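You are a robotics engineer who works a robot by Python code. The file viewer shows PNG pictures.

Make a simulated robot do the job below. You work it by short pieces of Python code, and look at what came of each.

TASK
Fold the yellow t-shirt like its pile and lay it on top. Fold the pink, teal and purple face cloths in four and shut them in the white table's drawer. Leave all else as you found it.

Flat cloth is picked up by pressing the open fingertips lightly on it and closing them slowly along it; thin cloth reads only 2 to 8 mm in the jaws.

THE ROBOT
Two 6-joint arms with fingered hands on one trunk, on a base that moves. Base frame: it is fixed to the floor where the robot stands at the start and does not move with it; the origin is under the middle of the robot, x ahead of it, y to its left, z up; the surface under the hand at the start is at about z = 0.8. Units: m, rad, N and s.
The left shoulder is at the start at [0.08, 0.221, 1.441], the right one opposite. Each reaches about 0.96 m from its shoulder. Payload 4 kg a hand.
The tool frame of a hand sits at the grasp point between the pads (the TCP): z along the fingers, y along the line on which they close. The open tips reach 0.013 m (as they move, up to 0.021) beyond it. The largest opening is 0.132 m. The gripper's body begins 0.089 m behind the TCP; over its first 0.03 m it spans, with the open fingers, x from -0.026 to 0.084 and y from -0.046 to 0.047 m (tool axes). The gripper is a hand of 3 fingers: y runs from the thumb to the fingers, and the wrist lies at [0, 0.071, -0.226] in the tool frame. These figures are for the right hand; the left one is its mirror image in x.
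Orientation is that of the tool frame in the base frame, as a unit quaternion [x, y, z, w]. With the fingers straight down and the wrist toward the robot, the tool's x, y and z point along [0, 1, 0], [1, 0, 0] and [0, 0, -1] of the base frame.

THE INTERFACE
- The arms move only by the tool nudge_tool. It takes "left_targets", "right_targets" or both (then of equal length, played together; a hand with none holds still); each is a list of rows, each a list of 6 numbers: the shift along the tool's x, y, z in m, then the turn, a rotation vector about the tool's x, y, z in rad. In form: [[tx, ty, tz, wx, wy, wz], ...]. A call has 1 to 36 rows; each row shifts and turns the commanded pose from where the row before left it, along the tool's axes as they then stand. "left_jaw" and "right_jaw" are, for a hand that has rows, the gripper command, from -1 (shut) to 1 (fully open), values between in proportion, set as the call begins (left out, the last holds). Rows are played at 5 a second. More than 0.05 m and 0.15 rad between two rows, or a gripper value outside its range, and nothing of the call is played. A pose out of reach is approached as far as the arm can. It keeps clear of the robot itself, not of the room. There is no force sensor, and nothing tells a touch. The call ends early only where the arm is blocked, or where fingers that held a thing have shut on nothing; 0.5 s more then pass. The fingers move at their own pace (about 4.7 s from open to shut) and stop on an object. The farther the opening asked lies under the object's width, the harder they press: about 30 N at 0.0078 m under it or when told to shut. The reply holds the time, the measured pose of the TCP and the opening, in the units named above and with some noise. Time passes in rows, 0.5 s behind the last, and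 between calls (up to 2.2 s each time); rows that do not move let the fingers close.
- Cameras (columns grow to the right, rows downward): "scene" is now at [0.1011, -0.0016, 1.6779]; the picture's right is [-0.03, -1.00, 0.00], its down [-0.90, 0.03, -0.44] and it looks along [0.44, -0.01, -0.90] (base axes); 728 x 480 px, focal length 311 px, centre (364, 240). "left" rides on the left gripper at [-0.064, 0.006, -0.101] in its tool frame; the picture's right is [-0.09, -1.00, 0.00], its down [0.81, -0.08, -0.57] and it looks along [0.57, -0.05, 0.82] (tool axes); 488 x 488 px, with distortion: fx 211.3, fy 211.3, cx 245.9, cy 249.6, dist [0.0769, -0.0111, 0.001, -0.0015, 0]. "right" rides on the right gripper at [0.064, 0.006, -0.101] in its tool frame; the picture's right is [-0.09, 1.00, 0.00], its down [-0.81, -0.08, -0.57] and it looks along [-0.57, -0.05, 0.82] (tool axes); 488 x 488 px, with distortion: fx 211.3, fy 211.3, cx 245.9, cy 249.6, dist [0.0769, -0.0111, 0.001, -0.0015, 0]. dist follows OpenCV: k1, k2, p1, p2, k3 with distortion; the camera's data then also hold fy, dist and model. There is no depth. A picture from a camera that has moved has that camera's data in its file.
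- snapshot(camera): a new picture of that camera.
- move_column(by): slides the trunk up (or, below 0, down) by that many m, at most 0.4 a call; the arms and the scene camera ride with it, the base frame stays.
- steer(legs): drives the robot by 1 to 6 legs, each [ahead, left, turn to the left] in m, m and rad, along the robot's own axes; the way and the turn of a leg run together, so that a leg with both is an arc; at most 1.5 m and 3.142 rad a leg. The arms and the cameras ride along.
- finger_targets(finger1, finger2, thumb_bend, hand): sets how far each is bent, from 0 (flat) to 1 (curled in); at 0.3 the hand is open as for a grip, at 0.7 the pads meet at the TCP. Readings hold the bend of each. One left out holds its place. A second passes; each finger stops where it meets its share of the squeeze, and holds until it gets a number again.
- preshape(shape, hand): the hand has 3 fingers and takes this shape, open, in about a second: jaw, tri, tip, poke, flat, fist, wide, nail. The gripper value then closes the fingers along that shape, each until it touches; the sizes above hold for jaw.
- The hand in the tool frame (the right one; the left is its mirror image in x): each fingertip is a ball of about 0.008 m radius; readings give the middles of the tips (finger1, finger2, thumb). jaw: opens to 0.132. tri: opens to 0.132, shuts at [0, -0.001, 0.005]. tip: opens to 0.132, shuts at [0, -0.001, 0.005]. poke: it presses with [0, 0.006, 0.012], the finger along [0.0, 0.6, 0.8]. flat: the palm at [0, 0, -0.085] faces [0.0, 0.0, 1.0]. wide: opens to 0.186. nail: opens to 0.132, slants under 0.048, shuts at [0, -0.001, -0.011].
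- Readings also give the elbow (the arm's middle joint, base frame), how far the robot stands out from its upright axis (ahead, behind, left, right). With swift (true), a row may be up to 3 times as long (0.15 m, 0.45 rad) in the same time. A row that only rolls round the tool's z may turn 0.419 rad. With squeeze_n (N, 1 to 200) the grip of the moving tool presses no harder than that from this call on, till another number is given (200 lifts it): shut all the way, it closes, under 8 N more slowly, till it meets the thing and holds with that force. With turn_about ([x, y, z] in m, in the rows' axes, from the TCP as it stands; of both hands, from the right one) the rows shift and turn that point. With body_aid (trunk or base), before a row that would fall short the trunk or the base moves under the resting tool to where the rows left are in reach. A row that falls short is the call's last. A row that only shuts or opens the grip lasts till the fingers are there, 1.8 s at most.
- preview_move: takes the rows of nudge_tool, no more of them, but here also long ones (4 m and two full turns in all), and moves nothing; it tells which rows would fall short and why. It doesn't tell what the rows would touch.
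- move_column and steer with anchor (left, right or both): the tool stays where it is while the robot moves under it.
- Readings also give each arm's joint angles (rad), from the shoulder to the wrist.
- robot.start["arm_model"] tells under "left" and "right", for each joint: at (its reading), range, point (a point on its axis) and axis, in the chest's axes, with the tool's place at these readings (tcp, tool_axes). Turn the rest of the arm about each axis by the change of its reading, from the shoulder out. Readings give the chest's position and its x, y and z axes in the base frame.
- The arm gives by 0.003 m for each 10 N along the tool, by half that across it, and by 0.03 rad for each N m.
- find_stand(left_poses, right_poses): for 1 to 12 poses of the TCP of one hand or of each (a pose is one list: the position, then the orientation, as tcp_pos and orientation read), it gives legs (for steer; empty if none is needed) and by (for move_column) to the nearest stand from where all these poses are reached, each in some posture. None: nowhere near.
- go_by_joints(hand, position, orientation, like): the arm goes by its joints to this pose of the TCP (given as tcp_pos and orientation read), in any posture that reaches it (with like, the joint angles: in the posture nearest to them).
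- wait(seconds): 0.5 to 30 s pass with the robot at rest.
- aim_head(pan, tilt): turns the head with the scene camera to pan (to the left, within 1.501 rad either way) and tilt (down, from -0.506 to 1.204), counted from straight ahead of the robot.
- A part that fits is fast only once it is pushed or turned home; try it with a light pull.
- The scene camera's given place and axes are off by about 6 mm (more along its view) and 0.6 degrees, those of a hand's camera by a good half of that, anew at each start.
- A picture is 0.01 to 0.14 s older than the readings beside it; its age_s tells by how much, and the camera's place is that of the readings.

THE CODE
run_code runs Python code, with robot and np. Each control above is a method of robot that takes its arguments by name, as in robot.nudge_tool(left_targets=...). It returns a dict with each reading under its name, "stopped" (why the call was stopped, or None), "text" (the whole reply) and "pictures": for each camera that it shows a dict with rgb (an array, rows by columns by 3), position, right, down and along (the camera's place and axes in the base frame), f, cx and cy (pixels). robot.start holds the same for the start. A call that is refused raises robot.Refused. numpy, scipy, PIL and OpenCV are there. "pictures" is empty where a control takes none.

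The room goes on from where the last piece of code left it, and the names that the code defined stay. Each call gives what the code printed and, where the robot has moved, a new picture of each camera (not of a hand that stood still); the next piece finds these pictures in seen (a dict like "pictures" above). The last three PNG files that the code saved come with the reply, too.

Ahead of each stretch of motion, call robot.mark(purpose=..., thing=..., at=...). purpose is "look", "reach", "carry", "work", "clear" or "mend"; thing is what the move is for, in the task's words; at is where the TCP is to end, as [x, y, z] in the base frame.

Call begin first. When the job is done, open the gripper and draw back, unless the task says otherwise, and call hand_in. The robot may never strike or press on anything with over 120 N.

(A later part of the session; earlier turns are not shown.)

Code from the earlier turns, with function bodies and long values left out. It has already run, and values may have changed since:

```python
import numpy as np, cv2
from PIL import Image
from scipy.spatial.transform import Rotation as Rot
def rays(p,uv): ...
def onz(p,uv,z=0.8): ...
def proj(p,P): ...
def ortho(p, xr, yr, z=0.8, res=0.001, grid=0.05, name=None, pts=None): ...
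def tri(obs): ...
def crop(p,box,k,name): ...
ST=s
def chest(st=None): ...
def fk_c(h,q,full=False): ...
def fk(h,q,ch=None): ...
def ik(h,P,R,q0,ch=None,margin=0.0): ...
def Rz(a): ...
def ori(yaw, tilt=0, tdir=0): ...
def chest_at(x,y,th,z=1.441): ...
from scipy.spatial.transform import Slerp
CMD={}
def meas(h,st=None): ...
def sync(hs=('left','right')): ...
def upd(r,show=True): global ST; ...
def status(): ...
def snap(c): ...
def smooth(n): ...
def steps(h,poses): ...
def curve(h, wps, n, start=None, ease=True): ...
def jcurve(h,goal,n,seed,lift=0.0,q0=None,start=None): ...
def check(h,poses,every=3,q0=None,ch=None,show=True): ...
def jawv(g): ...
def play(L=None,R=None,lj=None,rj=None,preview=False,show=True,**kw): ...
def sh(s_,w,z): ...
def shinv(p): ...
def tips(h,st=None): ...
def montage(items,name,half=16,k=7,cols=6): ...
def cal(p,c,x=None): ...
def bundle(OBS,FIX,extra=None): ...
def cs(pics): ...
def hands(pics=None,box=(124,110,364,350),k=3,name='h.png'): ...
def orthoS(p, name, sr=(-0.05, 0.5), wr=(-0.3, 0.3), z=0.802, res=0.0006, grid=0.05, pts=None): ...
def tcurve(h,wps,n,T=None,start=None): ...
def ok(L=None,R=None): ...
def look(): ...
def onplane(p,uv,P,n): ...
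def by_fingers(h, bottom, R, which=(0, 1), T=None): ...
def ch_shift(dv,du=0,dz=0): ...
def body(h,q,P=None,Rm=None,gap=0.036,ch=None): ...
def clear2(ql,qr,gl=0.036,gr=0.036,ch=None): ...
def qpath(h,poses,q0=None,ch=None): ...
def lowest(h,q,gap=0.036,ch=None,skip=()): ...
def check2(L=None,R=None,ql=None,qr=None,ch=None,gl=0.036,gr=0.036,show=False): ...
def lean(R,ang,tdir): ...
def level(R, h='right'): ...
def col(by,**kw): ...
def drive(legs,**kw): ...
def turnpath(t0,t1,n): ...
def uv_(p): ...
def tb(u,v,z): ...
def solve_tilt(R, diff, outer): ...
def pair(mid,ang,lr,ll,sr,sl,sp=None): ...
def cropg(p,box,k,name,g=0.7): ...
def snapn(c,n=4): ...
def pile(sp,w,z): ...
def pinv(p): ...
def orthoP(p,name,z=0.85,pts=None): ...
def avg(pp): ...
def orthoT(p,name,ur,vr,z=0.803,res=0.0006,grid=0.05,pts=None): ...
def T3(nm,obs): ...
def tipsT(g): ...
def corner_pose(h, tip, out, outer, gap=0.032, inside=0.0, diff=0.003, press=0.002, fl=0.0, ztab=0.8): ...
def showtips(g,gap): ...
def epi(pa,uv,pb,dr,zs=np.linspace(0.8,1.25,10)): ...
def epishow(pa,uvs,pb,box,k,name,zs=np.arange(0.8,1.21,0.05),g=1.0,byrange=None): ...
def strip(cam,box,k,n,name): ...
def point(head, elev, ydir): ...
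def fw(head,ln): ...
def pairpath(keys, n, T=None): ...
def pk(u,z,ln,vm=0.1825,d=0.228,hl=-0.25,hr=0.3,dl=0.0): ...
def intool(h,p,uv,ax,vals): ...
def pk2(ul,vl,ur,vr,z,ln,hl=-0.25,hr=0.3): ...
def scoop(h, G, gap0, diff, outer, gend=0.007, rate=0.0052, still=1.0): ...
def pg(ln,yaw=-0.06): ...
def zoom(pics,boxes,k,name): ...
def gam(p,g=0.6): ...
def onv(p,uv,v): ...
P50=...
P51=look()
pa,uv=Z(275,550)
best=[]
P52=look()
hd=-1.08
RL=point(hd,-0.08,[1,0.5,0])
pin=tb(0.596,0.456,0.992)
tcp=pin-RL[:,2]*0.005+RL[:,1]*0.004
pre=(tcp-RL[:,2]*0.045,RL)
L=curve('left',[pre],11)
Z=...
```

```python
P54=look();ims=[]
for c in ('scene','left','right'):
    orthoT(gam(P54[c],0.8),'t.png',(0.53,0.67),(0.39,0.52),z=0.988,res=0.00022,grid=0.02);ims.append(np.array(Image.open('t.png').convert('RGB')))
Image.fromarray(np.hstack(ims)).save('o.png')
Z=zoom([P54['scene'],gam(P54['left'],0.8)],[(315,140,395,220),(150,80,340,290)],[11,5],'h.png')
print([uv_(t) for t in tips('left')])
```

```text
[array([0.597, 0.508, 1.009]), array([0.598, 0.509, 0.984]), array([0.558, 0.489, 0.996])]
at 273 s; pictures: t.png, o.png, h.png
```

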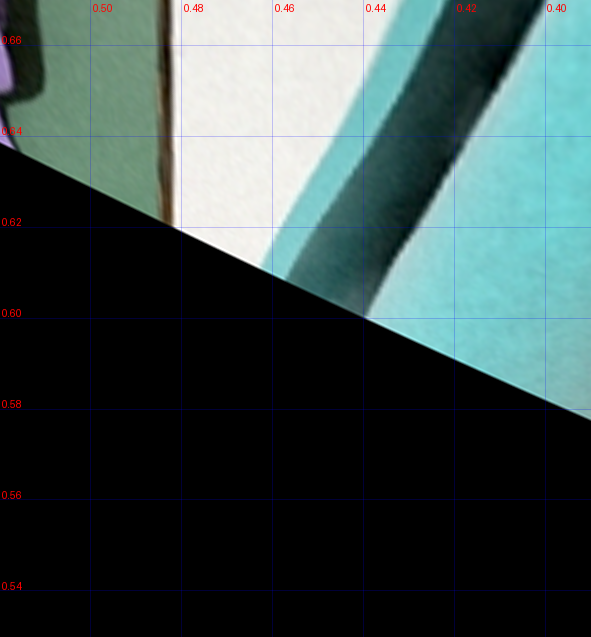

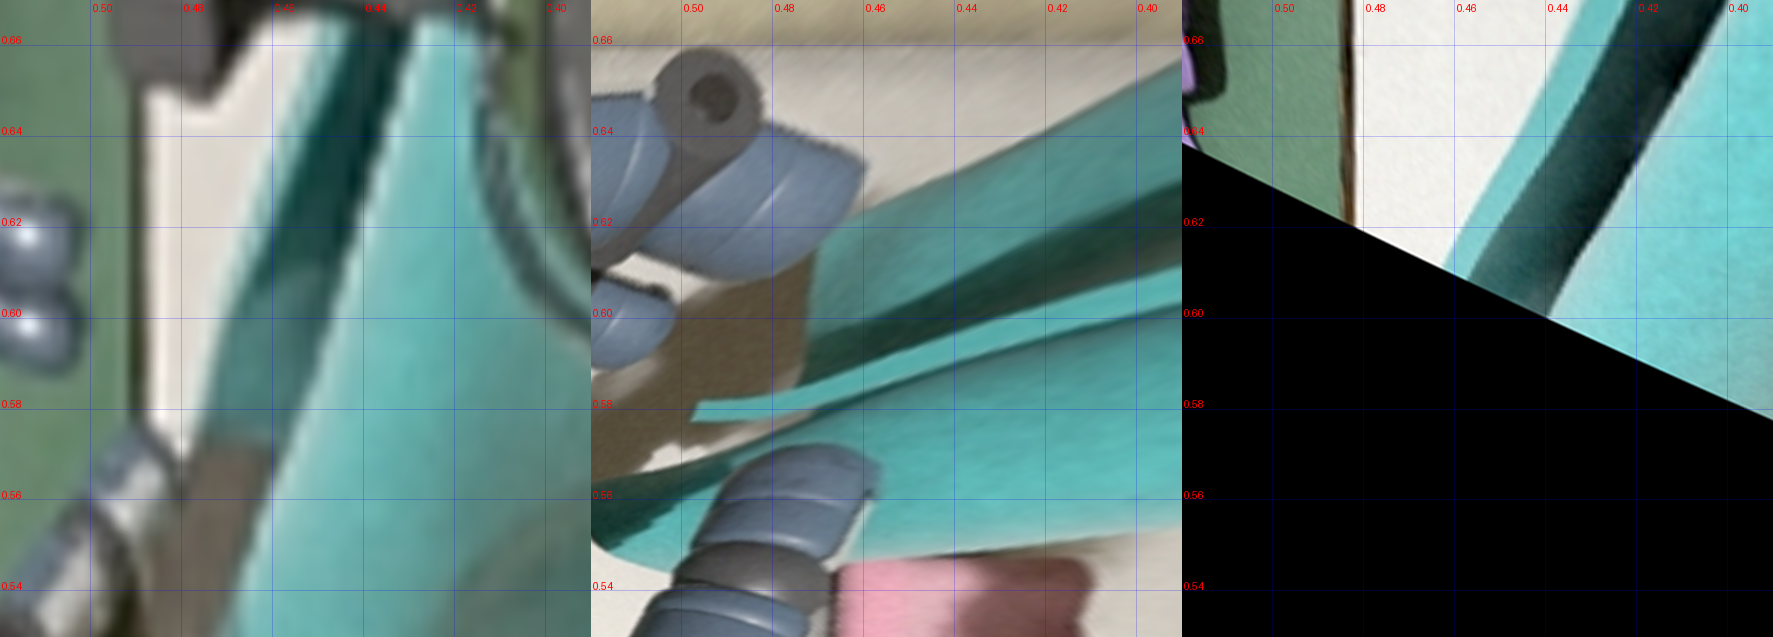

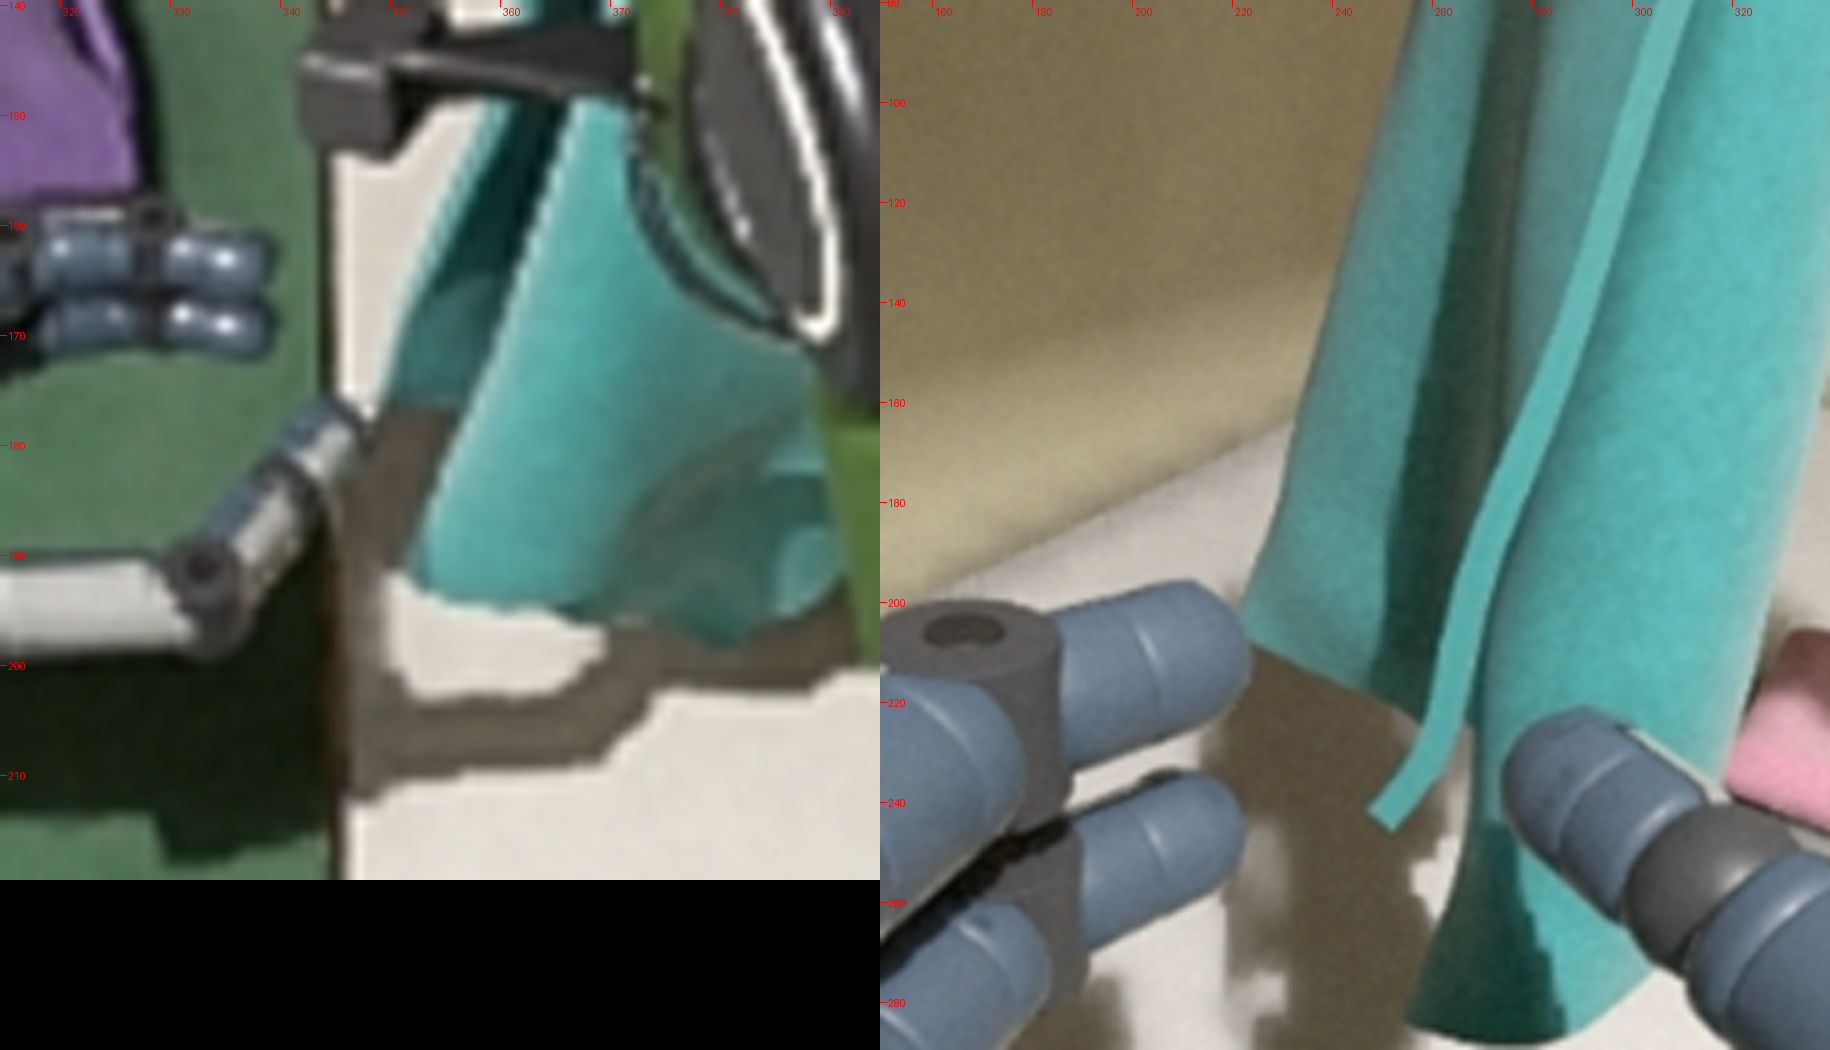

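```python
tcp=tb(0.593,0.467,0.992)
L=curve('left',[(tcp,RL)],7)
robot.mark(purpose='reach',thing='teal face cloth',at=tcp.tolist())
r=play(L,None,lj=0.022)
P55=look()
Z=zoom([P55['scene'],gam(P55['left'],0.8)],[(315,140,395,220),(150,100,340,310)],[11,5],'h.png')
print([uv_(t) for t in tips('left')])
ims=[]
for c in ('scene','left'):
    orthoT(gam(P55[c],0.8),'o.png',(0.53,0.67),(0.39,0.52),z=0.99,res=0.00022,grid=0.02);ims.append(np.array(Image.open('o.png').convert('RGB')))
Image.fromarray(np.hstack(ims)).save('o.png')
```

```text
left p [0.5512 0.5152 0.9929] dp(mm) [-1.   0.6  0.9] drot [-0.002  0.003 -0.003] gap 0.0212 q [0.04, 0.3, 0.0, 1.25, 1.5, -1.82, 0.02]
right p [0.5441 0.4645 1.1892] dp(mm) [ 0.9 -2.1 -0.8] drot [ 0.006 -0.002  0.006] gap 0.0079 q [-0.42, 0.24, 0.0, 2.3, -0.15, -1.9, 0.15]
t 274.5 base [-0.0674, 0.4605, 0.076] chest z 1.4017
[array([0.612, 0.471, 1.004]), array([0.61 , 0.473, 0.98 ]), array([0.577, 0.455, 0.993])]
at 275 s; pictures: scene, left, h.png, o.png
```

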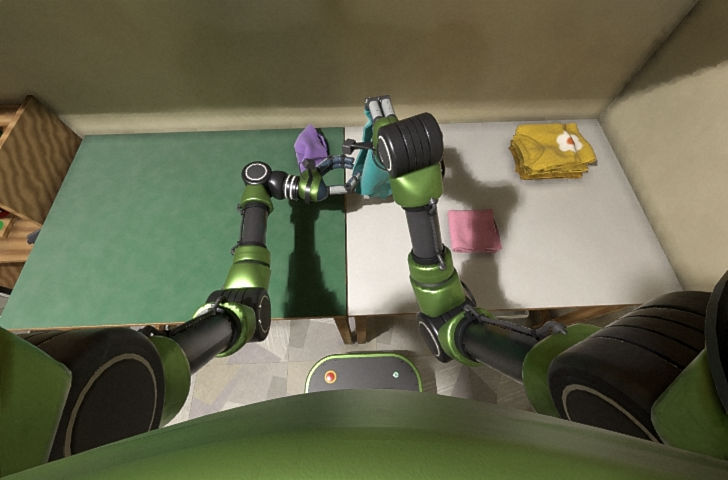

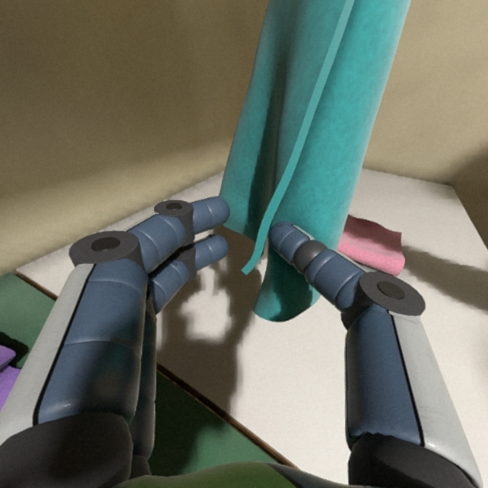

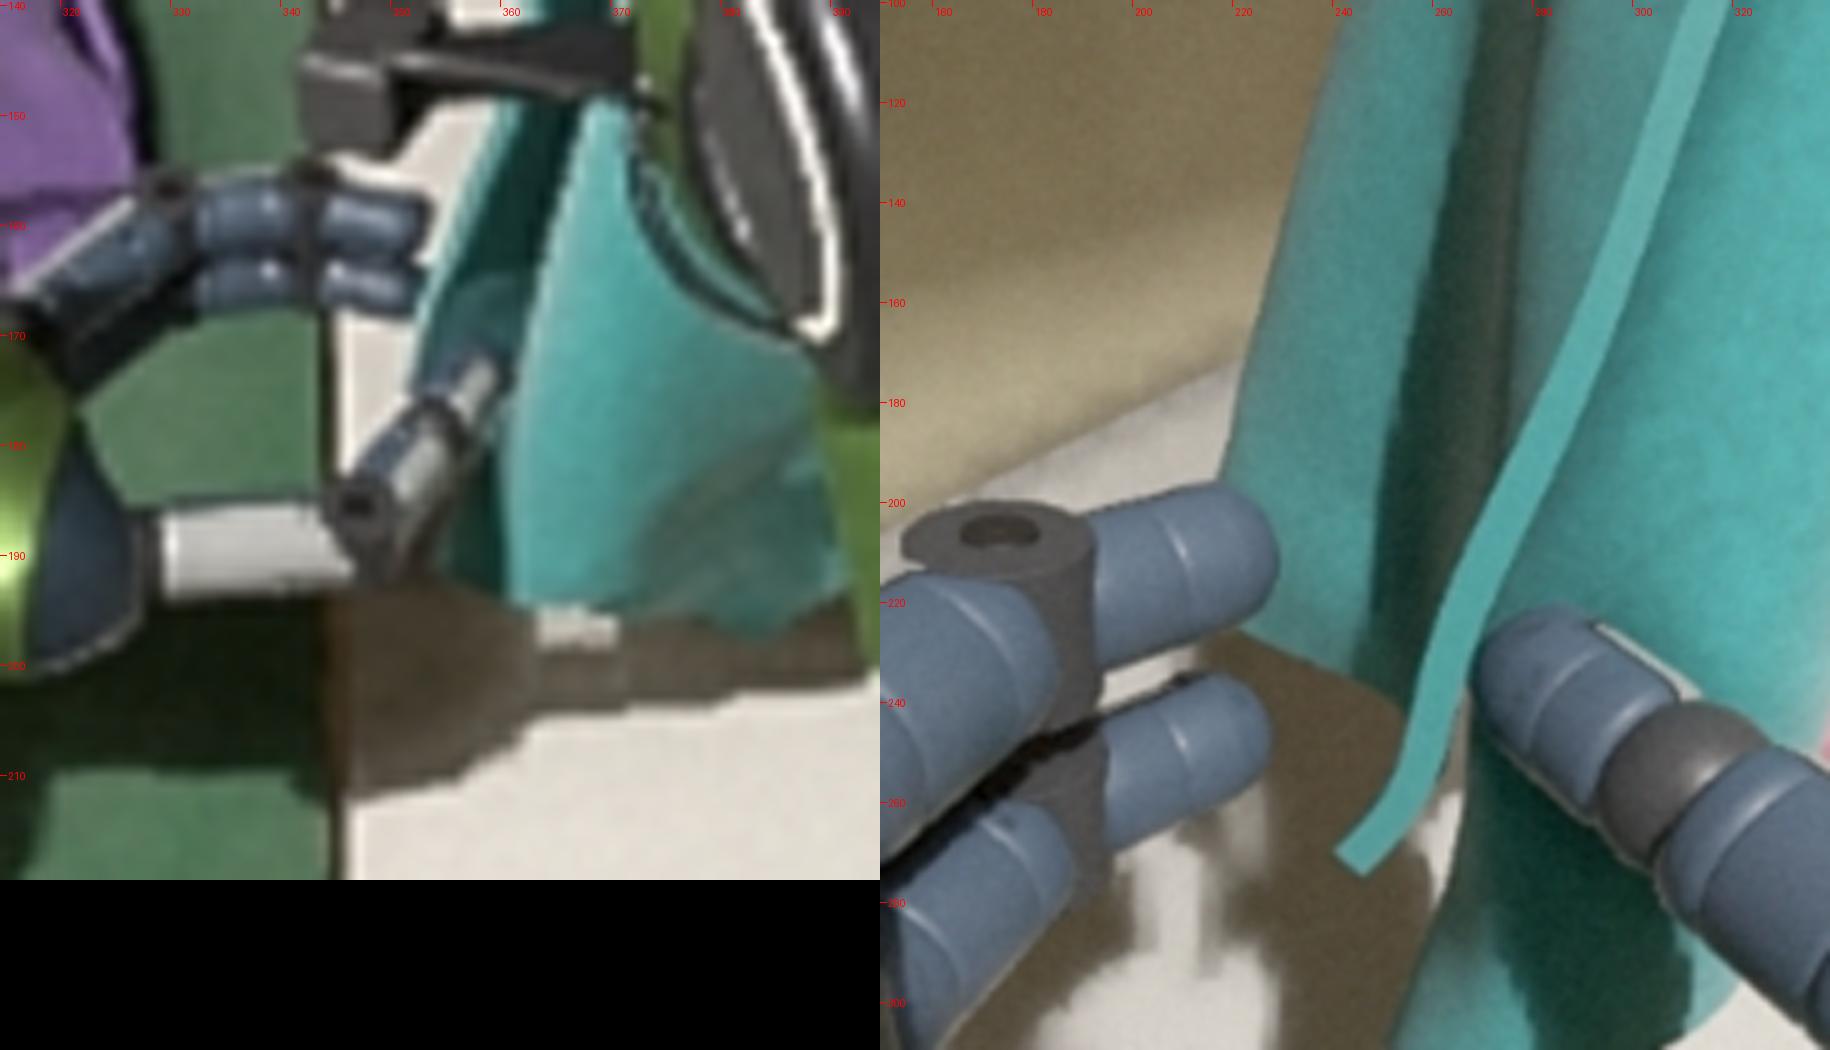

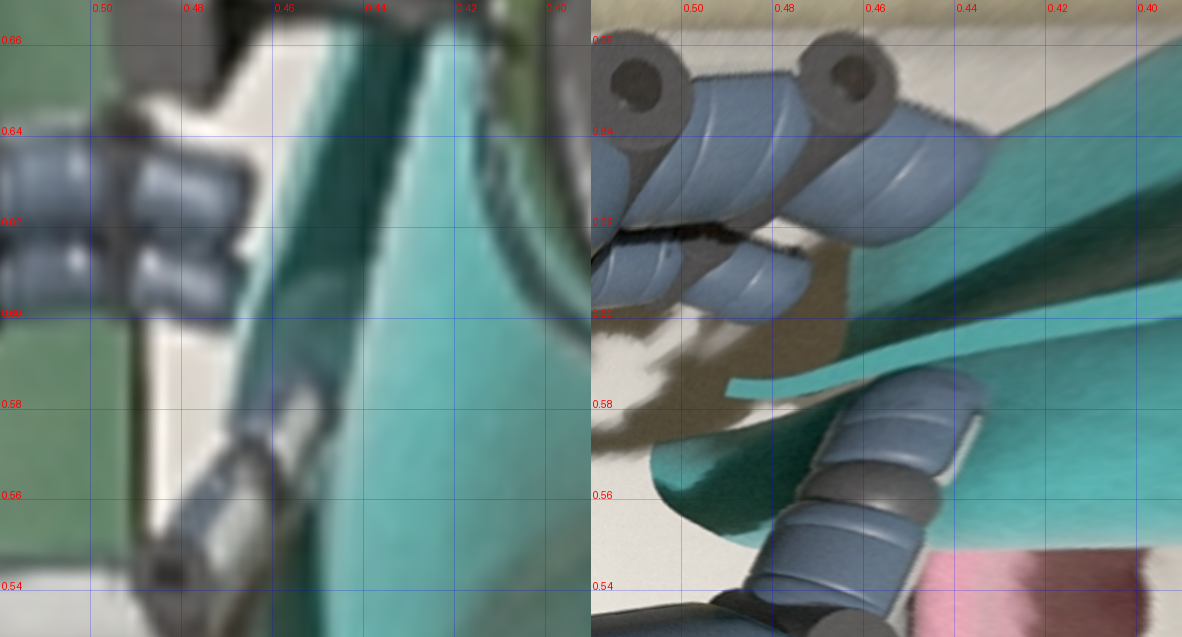

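```python
tcp=tcp+RL[:,2]*0.016-RL[:,1]*0.001
r=play(curve('left',[(tcp,RL)],4),None)
P56=look()
Z=zoom([P56['scene'],gam(P56['left'],0.8)],[(315,140,395,220),(150,100,340,310)],[11,5],'h.png')
print([uv_(t) for t in tips('left')])
ims=[]
for c in ('scene','left'):
    orthoT(gam(P56[c],0.8),'o.png',(0.53,0.67),(0.39,0.52),z=0.99,res=0.00022,grid=0.02);ims.append(np.array(Image.open('o.png').convert('RGB')))
Image.fromarray(np.hstack(ims)).save('o.png')
```

```text
left p [0.5594 0.5012 0.9912] dp(mm) [-0.7  0.6  0.5] drot [-0.002  0.003 -0.003] gap 0.0212 q [0.01, 0.32, 0.0, 1.22, 1.5, -1.78, 0.01]
right p [0.5441 0.4645 1.1892] dp(mm) [ 0.9 -2.1 -0.8] drot [ 0.006 -0.002  0.006] gap 0.0079 q [-0.42, 0.24, 0.0, 2.3, -0.15, -1.9, 0.15]
t 276.6 base [-0.0674, 0.4605, 0.076] chest z 1.4017
[array([0.619, 0.456, 1.003]), array([0.617, 0.459, 0.979]), array([0.584, 0.441, 0.991])]
at 277 s; pictures: scene, left, h.png, o.png
```

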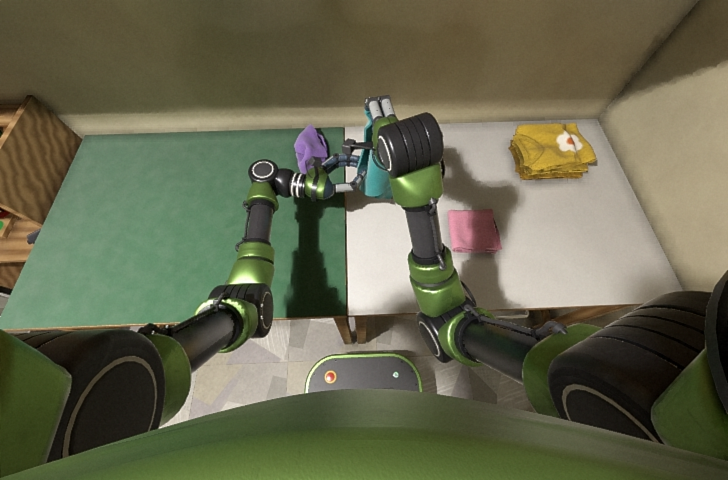

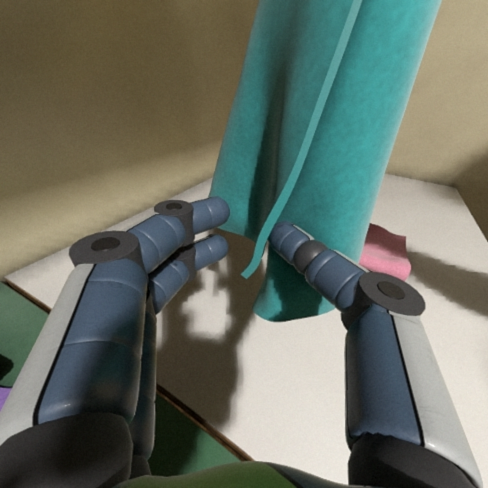

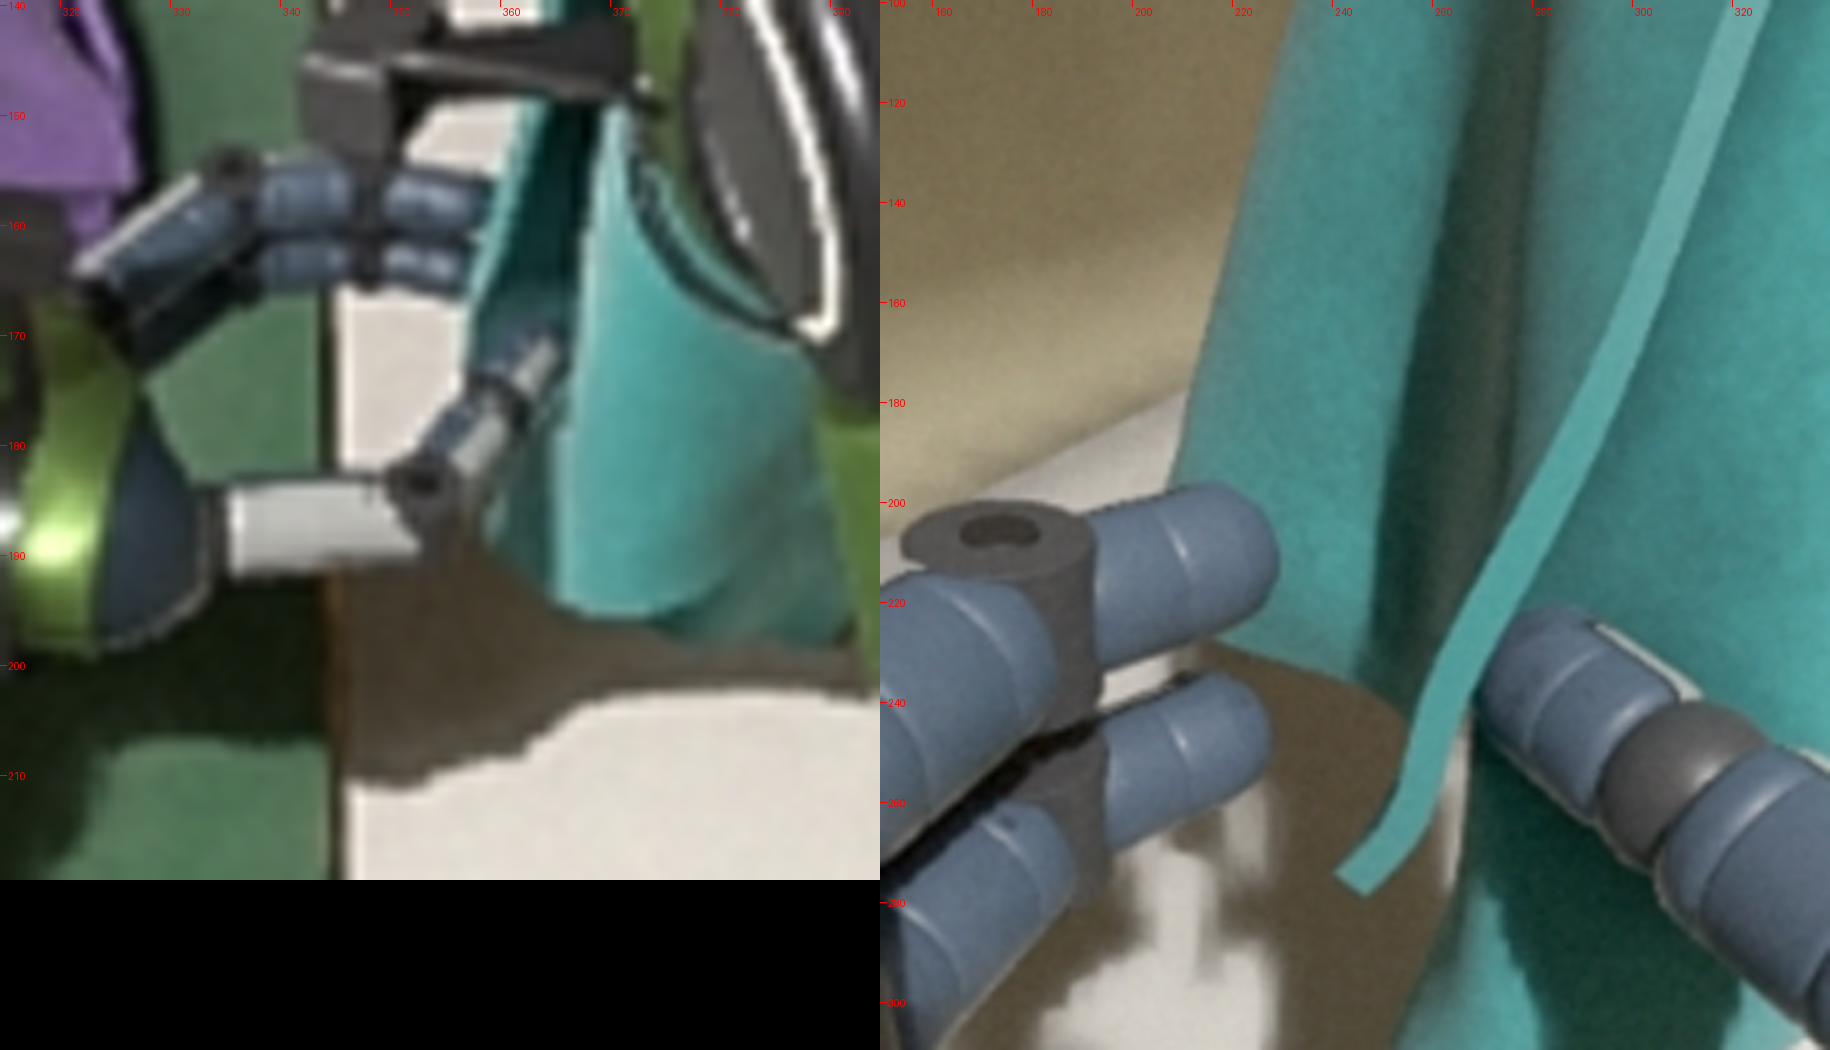

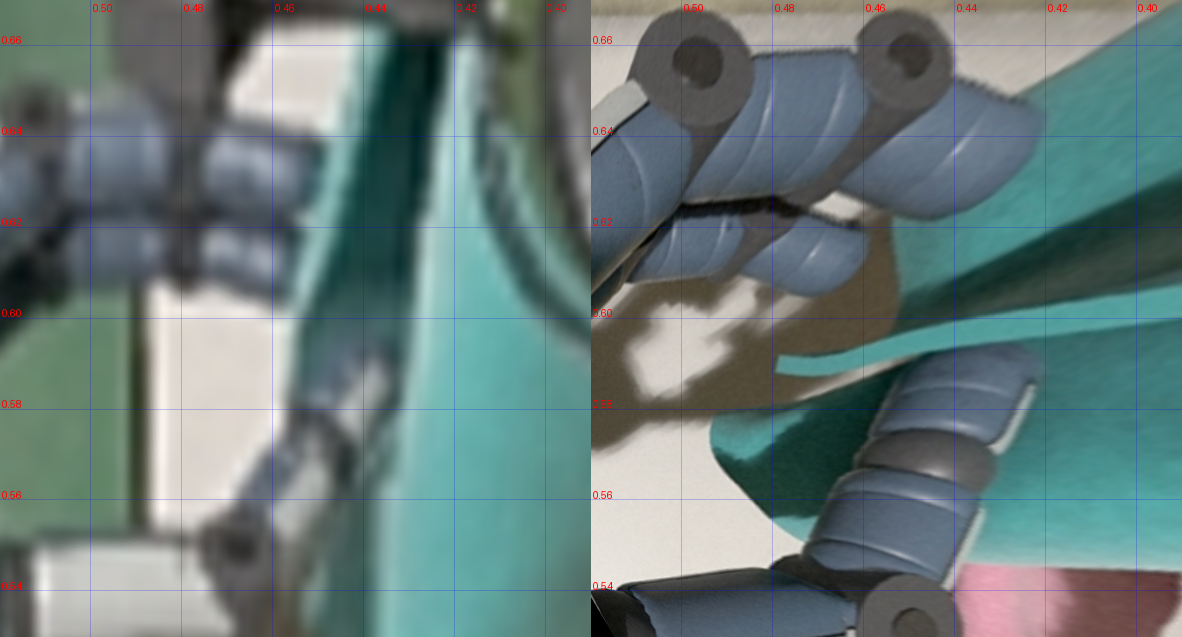

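```python
th=CMD['left'][0]+CMD['left'][1]@np.array(tipsT(0.022)[2])
for h2 in (-1.25,-1.35,-1.45):
    R2=point(h2,-0.08,[1,0.3,0]);p2=th+tb(0.001,-0.003,0)-R2@np.array(tipsT(0.022)[2])
    q,e=ik('left',p2,R2,ST['left_joint angles']);print(h2,np.round(q,2),round(e,4))
R2=point(-1.35,-0.08,[1,0.3,0]);p2=th+tb(0.001,-0.003,0)-R2@np.array(tipsT(0.022)[2])
L=curve('left',[(p2,R2)],4);check2(L,None,gl=0.022,gr=0.008)
if ok(L):
    r=play(L,None)
    P57=look()
    Z=zoom([P57['scene'],gam(P57['left'],0.8)],[(315,140,395,220),(150,100,340,310)],[11,5],'h.png')
    print([uv_(t) for t in tips('left')])
    ims=[]
    for c in ('scene','left'):
        orthoT(gam(P57[c],0.8),'o.png',(0.53,0.67),(0.39,0.52),z=0.99,res=0.00022,grid=0.02);ims.append(np.array(Image.open('o.png').convert('RGB')))
    Image.fromarray(np.hstack(ims)).save('o.png')
```

```text
-1.25 [ 0.01  0.48  0.    0.96  1.46 -1.94 -0.11] 0.0
-1.35 [-0.    0.58  0.    0.81  1.41 -2.01 -0.18] 0.0047
-1.45 [-0.01  0.96  0.    0.03  1.2  -2.01 -0.61] 0.0064
left err 4.7mm@3 dq 0.14 margin 0.00(j5) low (0.95, 'wrist') umax 0.679 vmin 0.425 top 1.08 end [-0.0, 0.58, 0.0, 0.81, 1.41, -2.01, -0.18]
clearance (0.138, 'cam', 'finger') @ 0
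every row is in reach
left fingertips at the last pose, as now bent (base frame): [[0.584, 0.493, 1.003], [0.583, 0.496, 0.979], [0.546, 0.484, 0.991]]
left p [0.5637 0.4938 0.9912] dp(mm) [-0.9  0.5  0.6] drot [-0.005 -0.002  0.021] gap 0.0212 q [0.0, 0.54, 0.0, 0.88, 1.44, -2.01, -0.15]
right p [0.5439 0.4644 1.1893] dp(mm) [ 0.7 -2.2 -0.7] drot [ 0.006 -0.002  0.006] gap 0.0079 q [-0.42, 0.24, 0.0, 2.3, -0.15, -1.9, 0.15]
t 278.4 base [-0.0674, 0.4605, 0.076] chest z 1.4017
[array([0.623, 0.444, 1.003]), array([0.622, 0.446, 0.979]), array([0.585, 0.437, 0.991])]
at 278 s; pictures: scene, left, h.png, o.png
```

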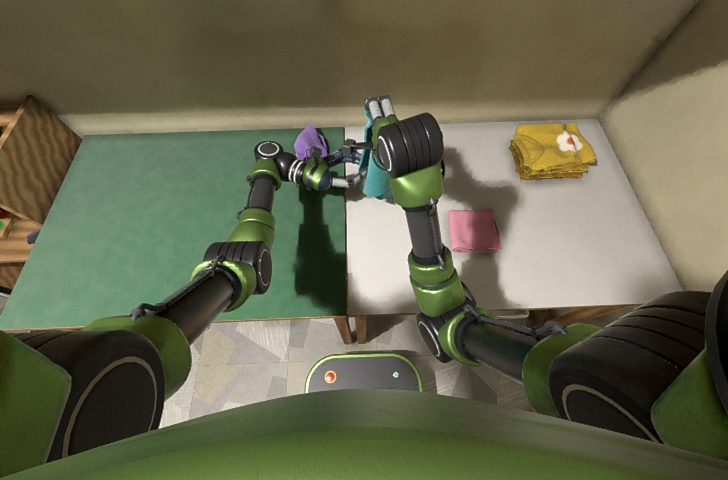

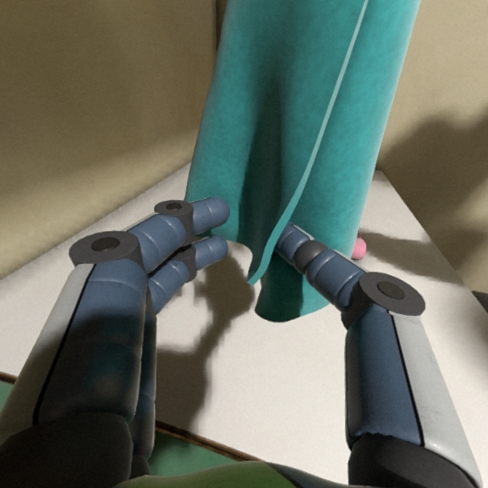

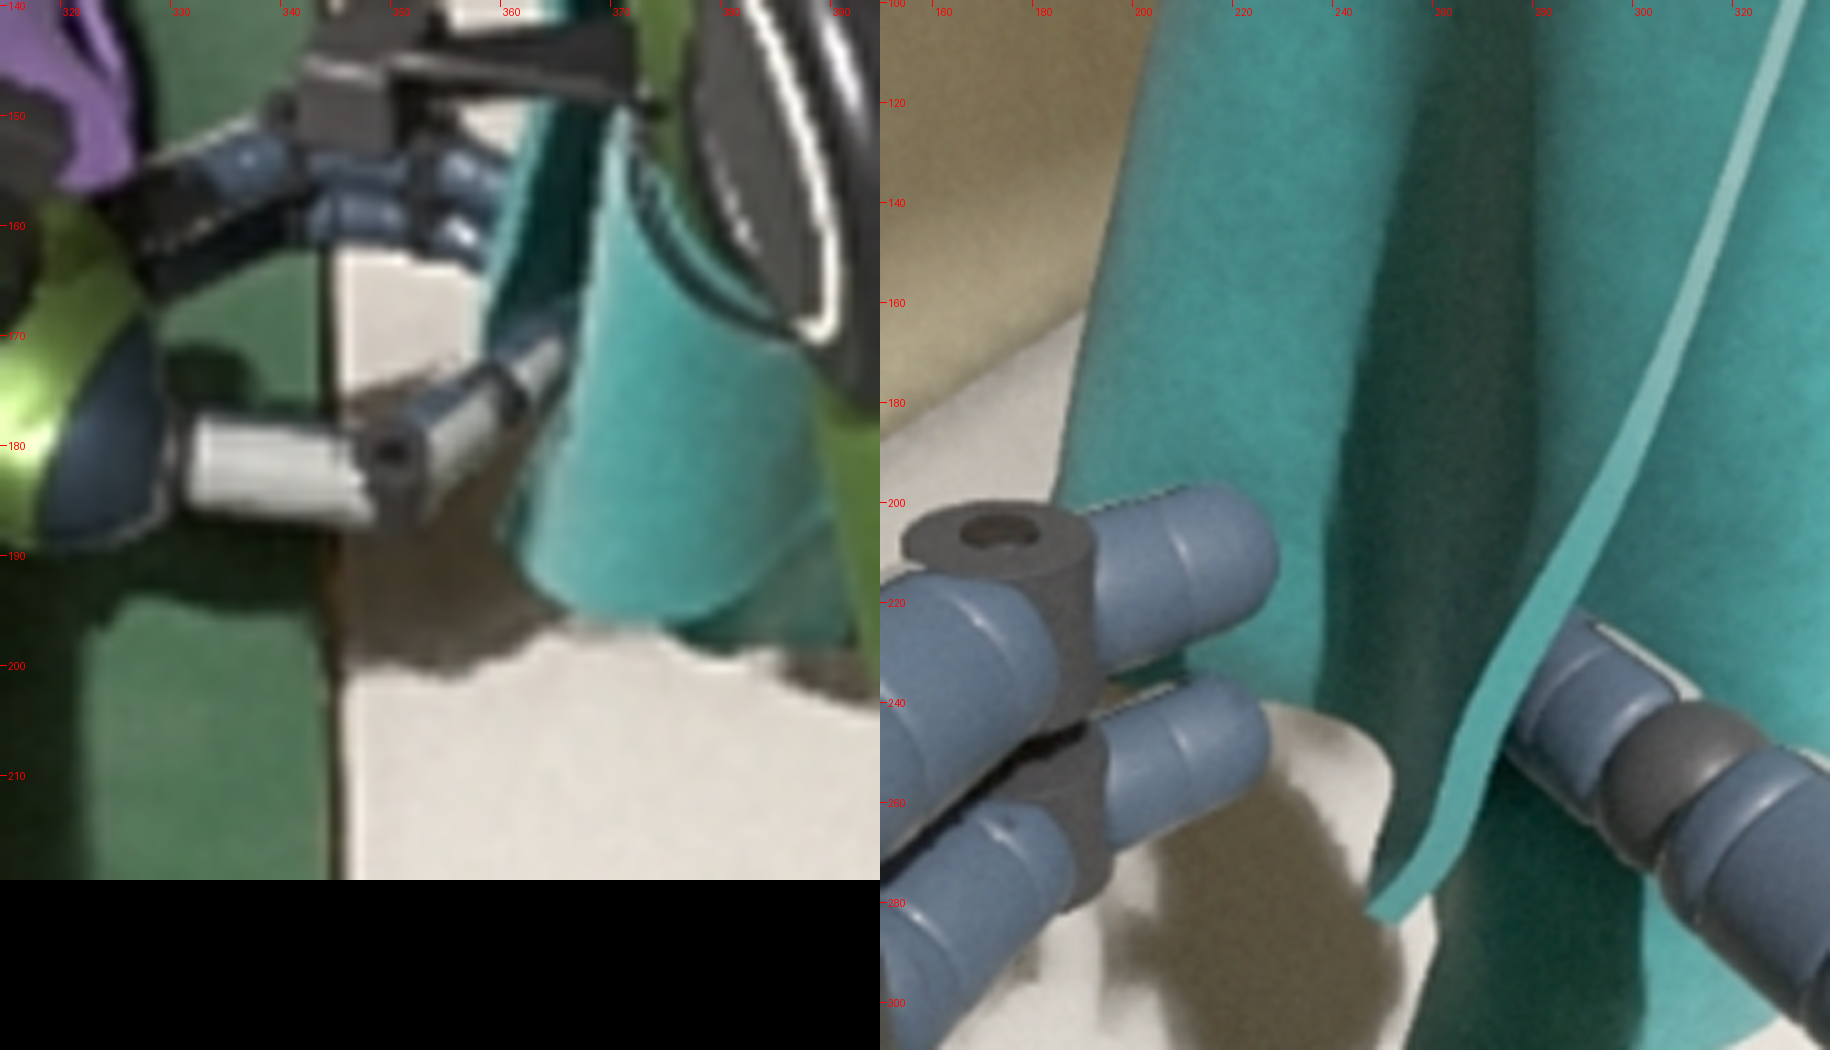

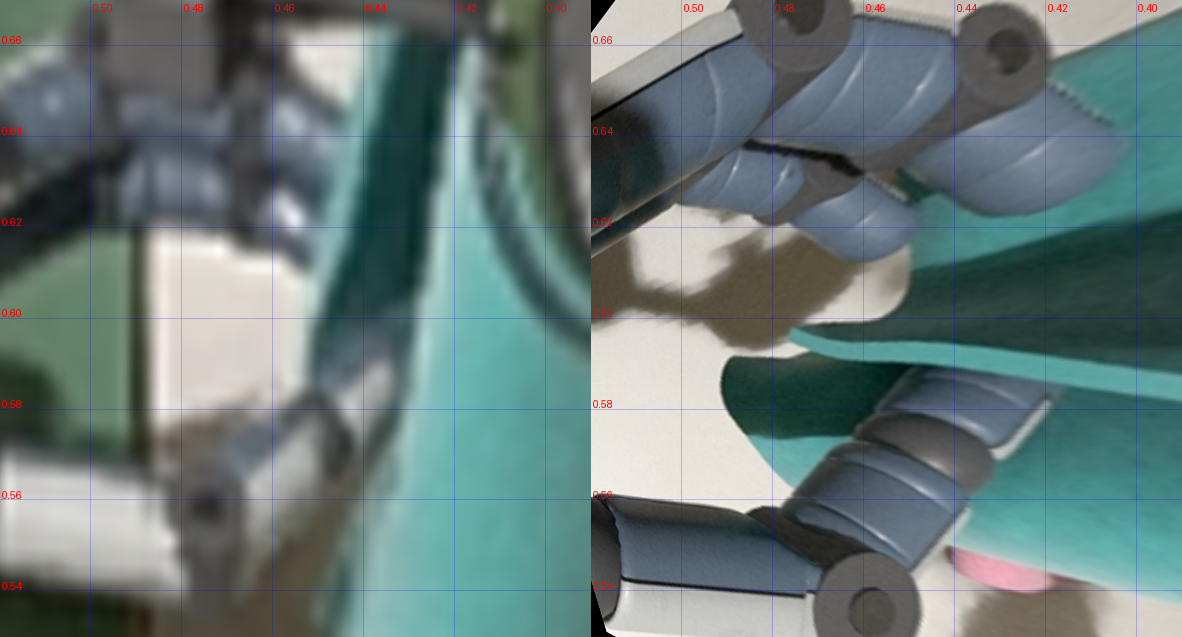

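```python
sync(('left',));p,Rm=CMD['left']
L=[(p-Rm[:,1]*d+Rm[:,2]*0.001,Rm) for d in (0.003,0.006,0.008,0.008,0.008)]
r=play(L,None,lj=0)
P58=look()
Z=zoom([P58['scene'],gam(P58['left'],0.8)],[(315,140,395,220),(170,130,330,320)],[11,6],'h.png')
print(ST['left_fingertips'])
```

```text
left p [0.5572 0.4902 0.9911] dp(mm) [ 0.8 -0.1 -0.1] drot [0.001 0.001 0.001] gap 0.0 q [-0.0, 0.51, 0.0, 0.92, 1.44, -2.01, -0.13]
right p [0.5441 0.4645 1.1891] dp(mm) [ 0.9 -2.1 -0.9] drot [ 0.006 -0.002  0.006] gap 0.0079 q [-0.42, 0.24, 0.0, 2.3, -0.15, -1.9, 0.15]
t 280.0 base [-0.0674, 0.4605, 0.076] chest z 1.4017
[[-0.012, 0.0043, 0.0066], [0.0119, 0.0047, 0.0057], [-0.0003, -0.0083, 0.0061]]
at 280 s; pictures: scene, left, h.png
```

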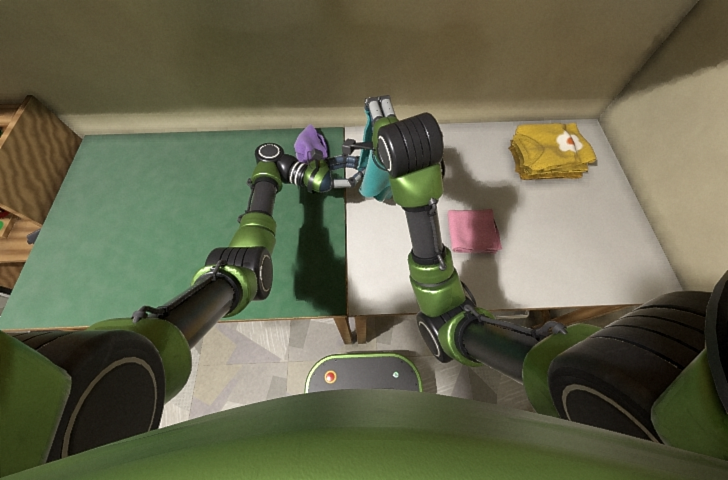

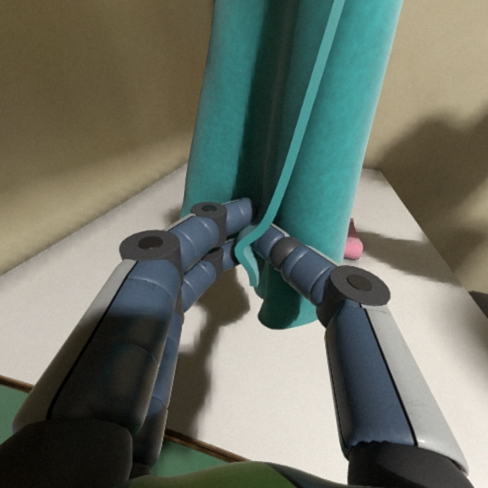

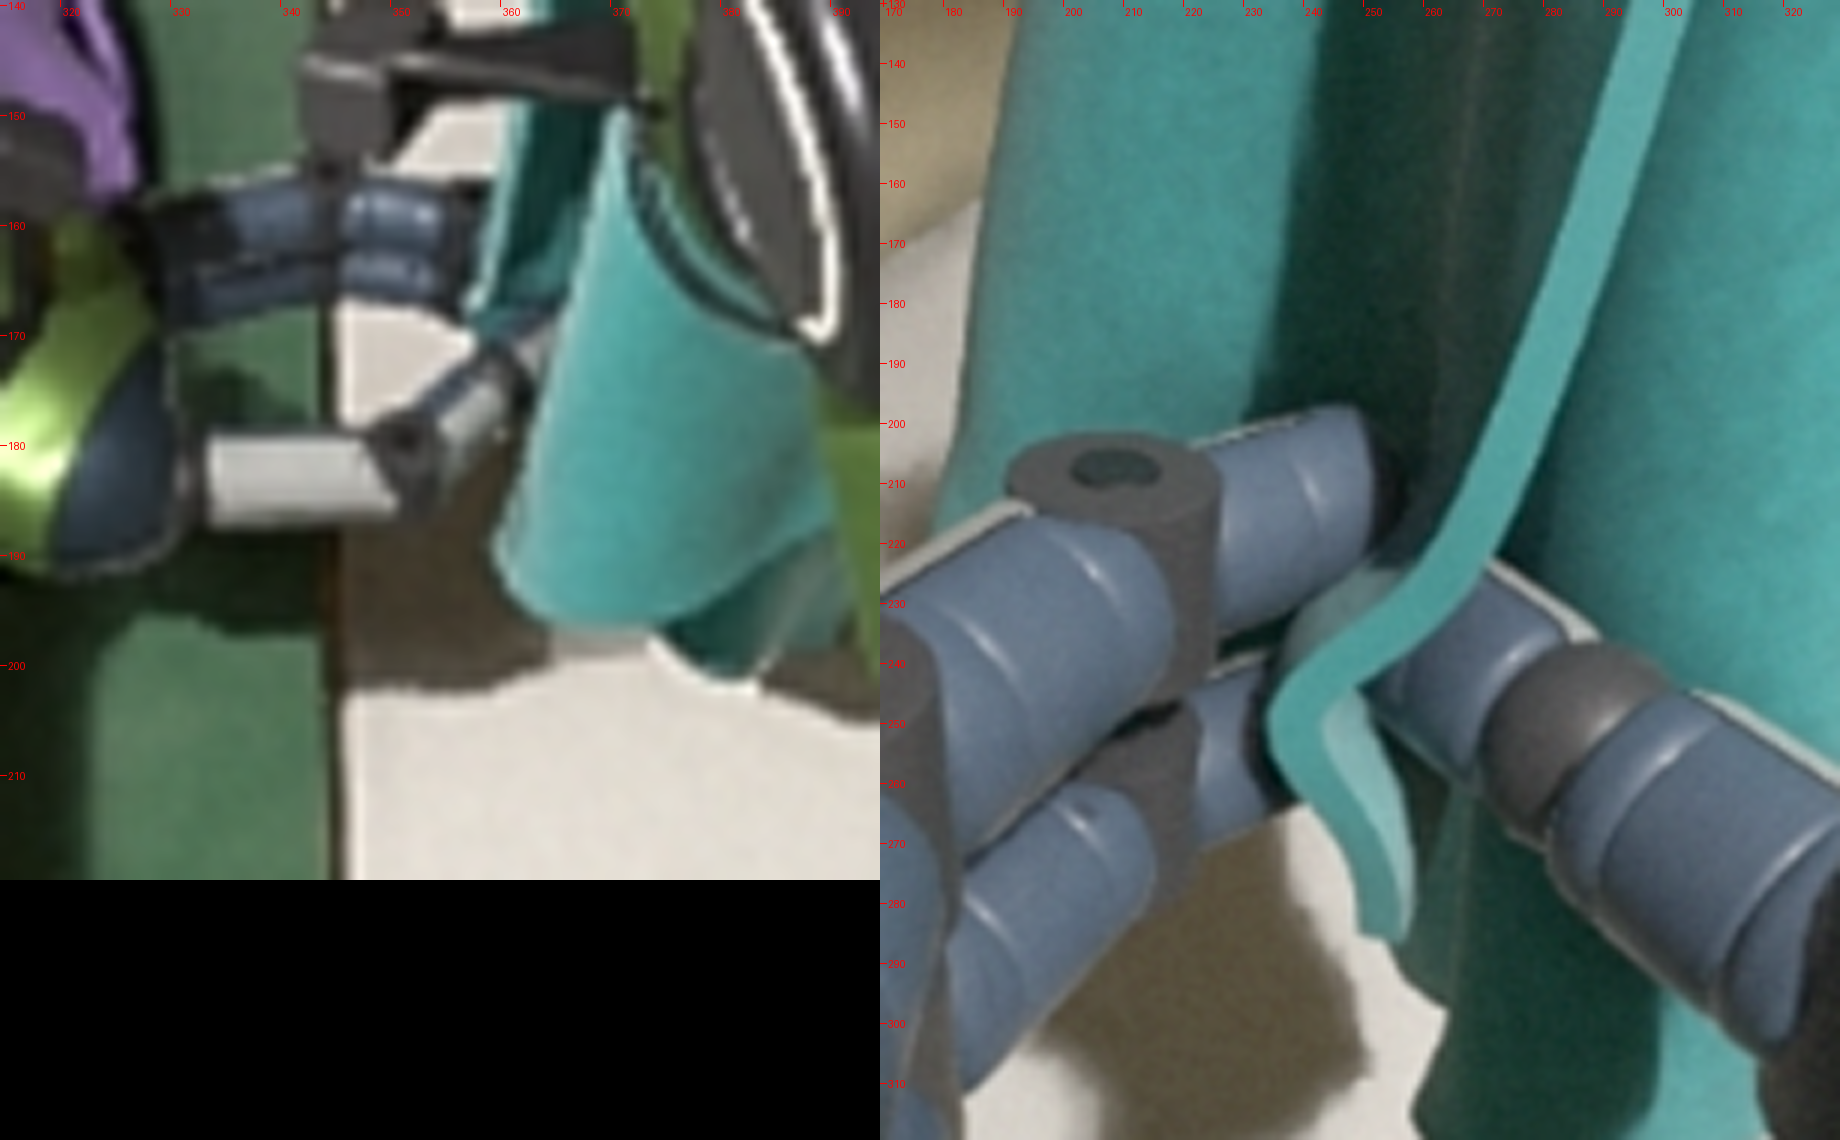

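```python
sync()
def mid(Ra,Rb,t): return Slerp([0,1],Rot.from_matrix([Ra,Rb]))(t).as_matrix()
def pk3(u,z,ln,vl,vr,dl=0.0,hl=-0.25,hr=0.3): return ((tb(u,vl,z),fw(hl,ln)),(tb(u+dl,vr,z),fw(hr,ln)))
kE=pk3(0.505,1.115,1.27,0.487,0.283)
kM=((tb(0.56,0.475,1.04),mid(CMD['left'][1],kE[0][1],0.5)),(tb(0.55,0.335,1.175),mid(CMD['right'][1],kE[1][1],0.5)))
L,R=pairpath([kM,kE],20);check2(L,R,gl=0,gr=0.008)
print([round(np.linalg.norm(a[0]-b[0]),3) for a,b in zip(L[::3],R[::3])])
if ok(L,R):
    robot.mark(purpose='work',thing='teal face cloth',at=kE[0][0].tolist())
    r=play(L,R)
    P59=look()
    cropg(P59['scene'],(270,110,520,270),5,'s.png',0.9)
    hands(P59,(0,0,488,488),2,'h.png')
```

```text
left err 0.0mm@16 dq 0.14 margin 0.01(j5) low (0.953, 'wrist') umax 0.667 vmin 0.428 top 1.20 end [-0.51, -0.0, 0.0, 2.39, -0.15, -1.83, 0.19]
right err 0.0mm@4 dq 0.03 margin 0.05(j5) low (0.965, 'fore') umax 0.598 vmin 0.168 top 1.25 end [0.05, -0.09, 0.0, 2.48, 0.2, -1.84, -0.25]
clearance (0.094, 'cam', 'cam') @ 19
[np.float64(0.2), np.float64(0.199), np.float64(0.197), np.float64(0.195), np.float64(0.198), np.float64(0.201), np.float64(0.204)]
every row is in reach
left fingertips at the last pose, as now bent (base frame): [[0.468, 0.514, 1.117], [0.471, 0.538, 1.117], [0.465, 0.527, 1.107]]
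right fingertips at the last pose, as now bent (base frame): [[0.48, 0.338, 1.121], [0.487, 0.315, 1.121], [0.478, 0.324, 1.11]]
left p [0.4626 0.5258 1.1158] dp(mm) [-0.3 -1.4  0.8] drot [ 0.002  0.006 -0.002] gap 0.0 q [-0.51, -0.0, 0.0, 2.4, -0.15, -1.84, 0.19]
right p [0.4798 0.3239 1.116 ] dp(mm) [0. 0. 1.] drot [-0.001 -0.001 -0.002] gap 0.0079 q [0.04, -0.09, 0.0, 2.49, 0.19, -1.84, -0.24]
t 284.8 base [-0.0674, 0.4605, 0.076] chest z 1.4017
at 285 s; pictures: scene, right, left, s.png, h.png
```

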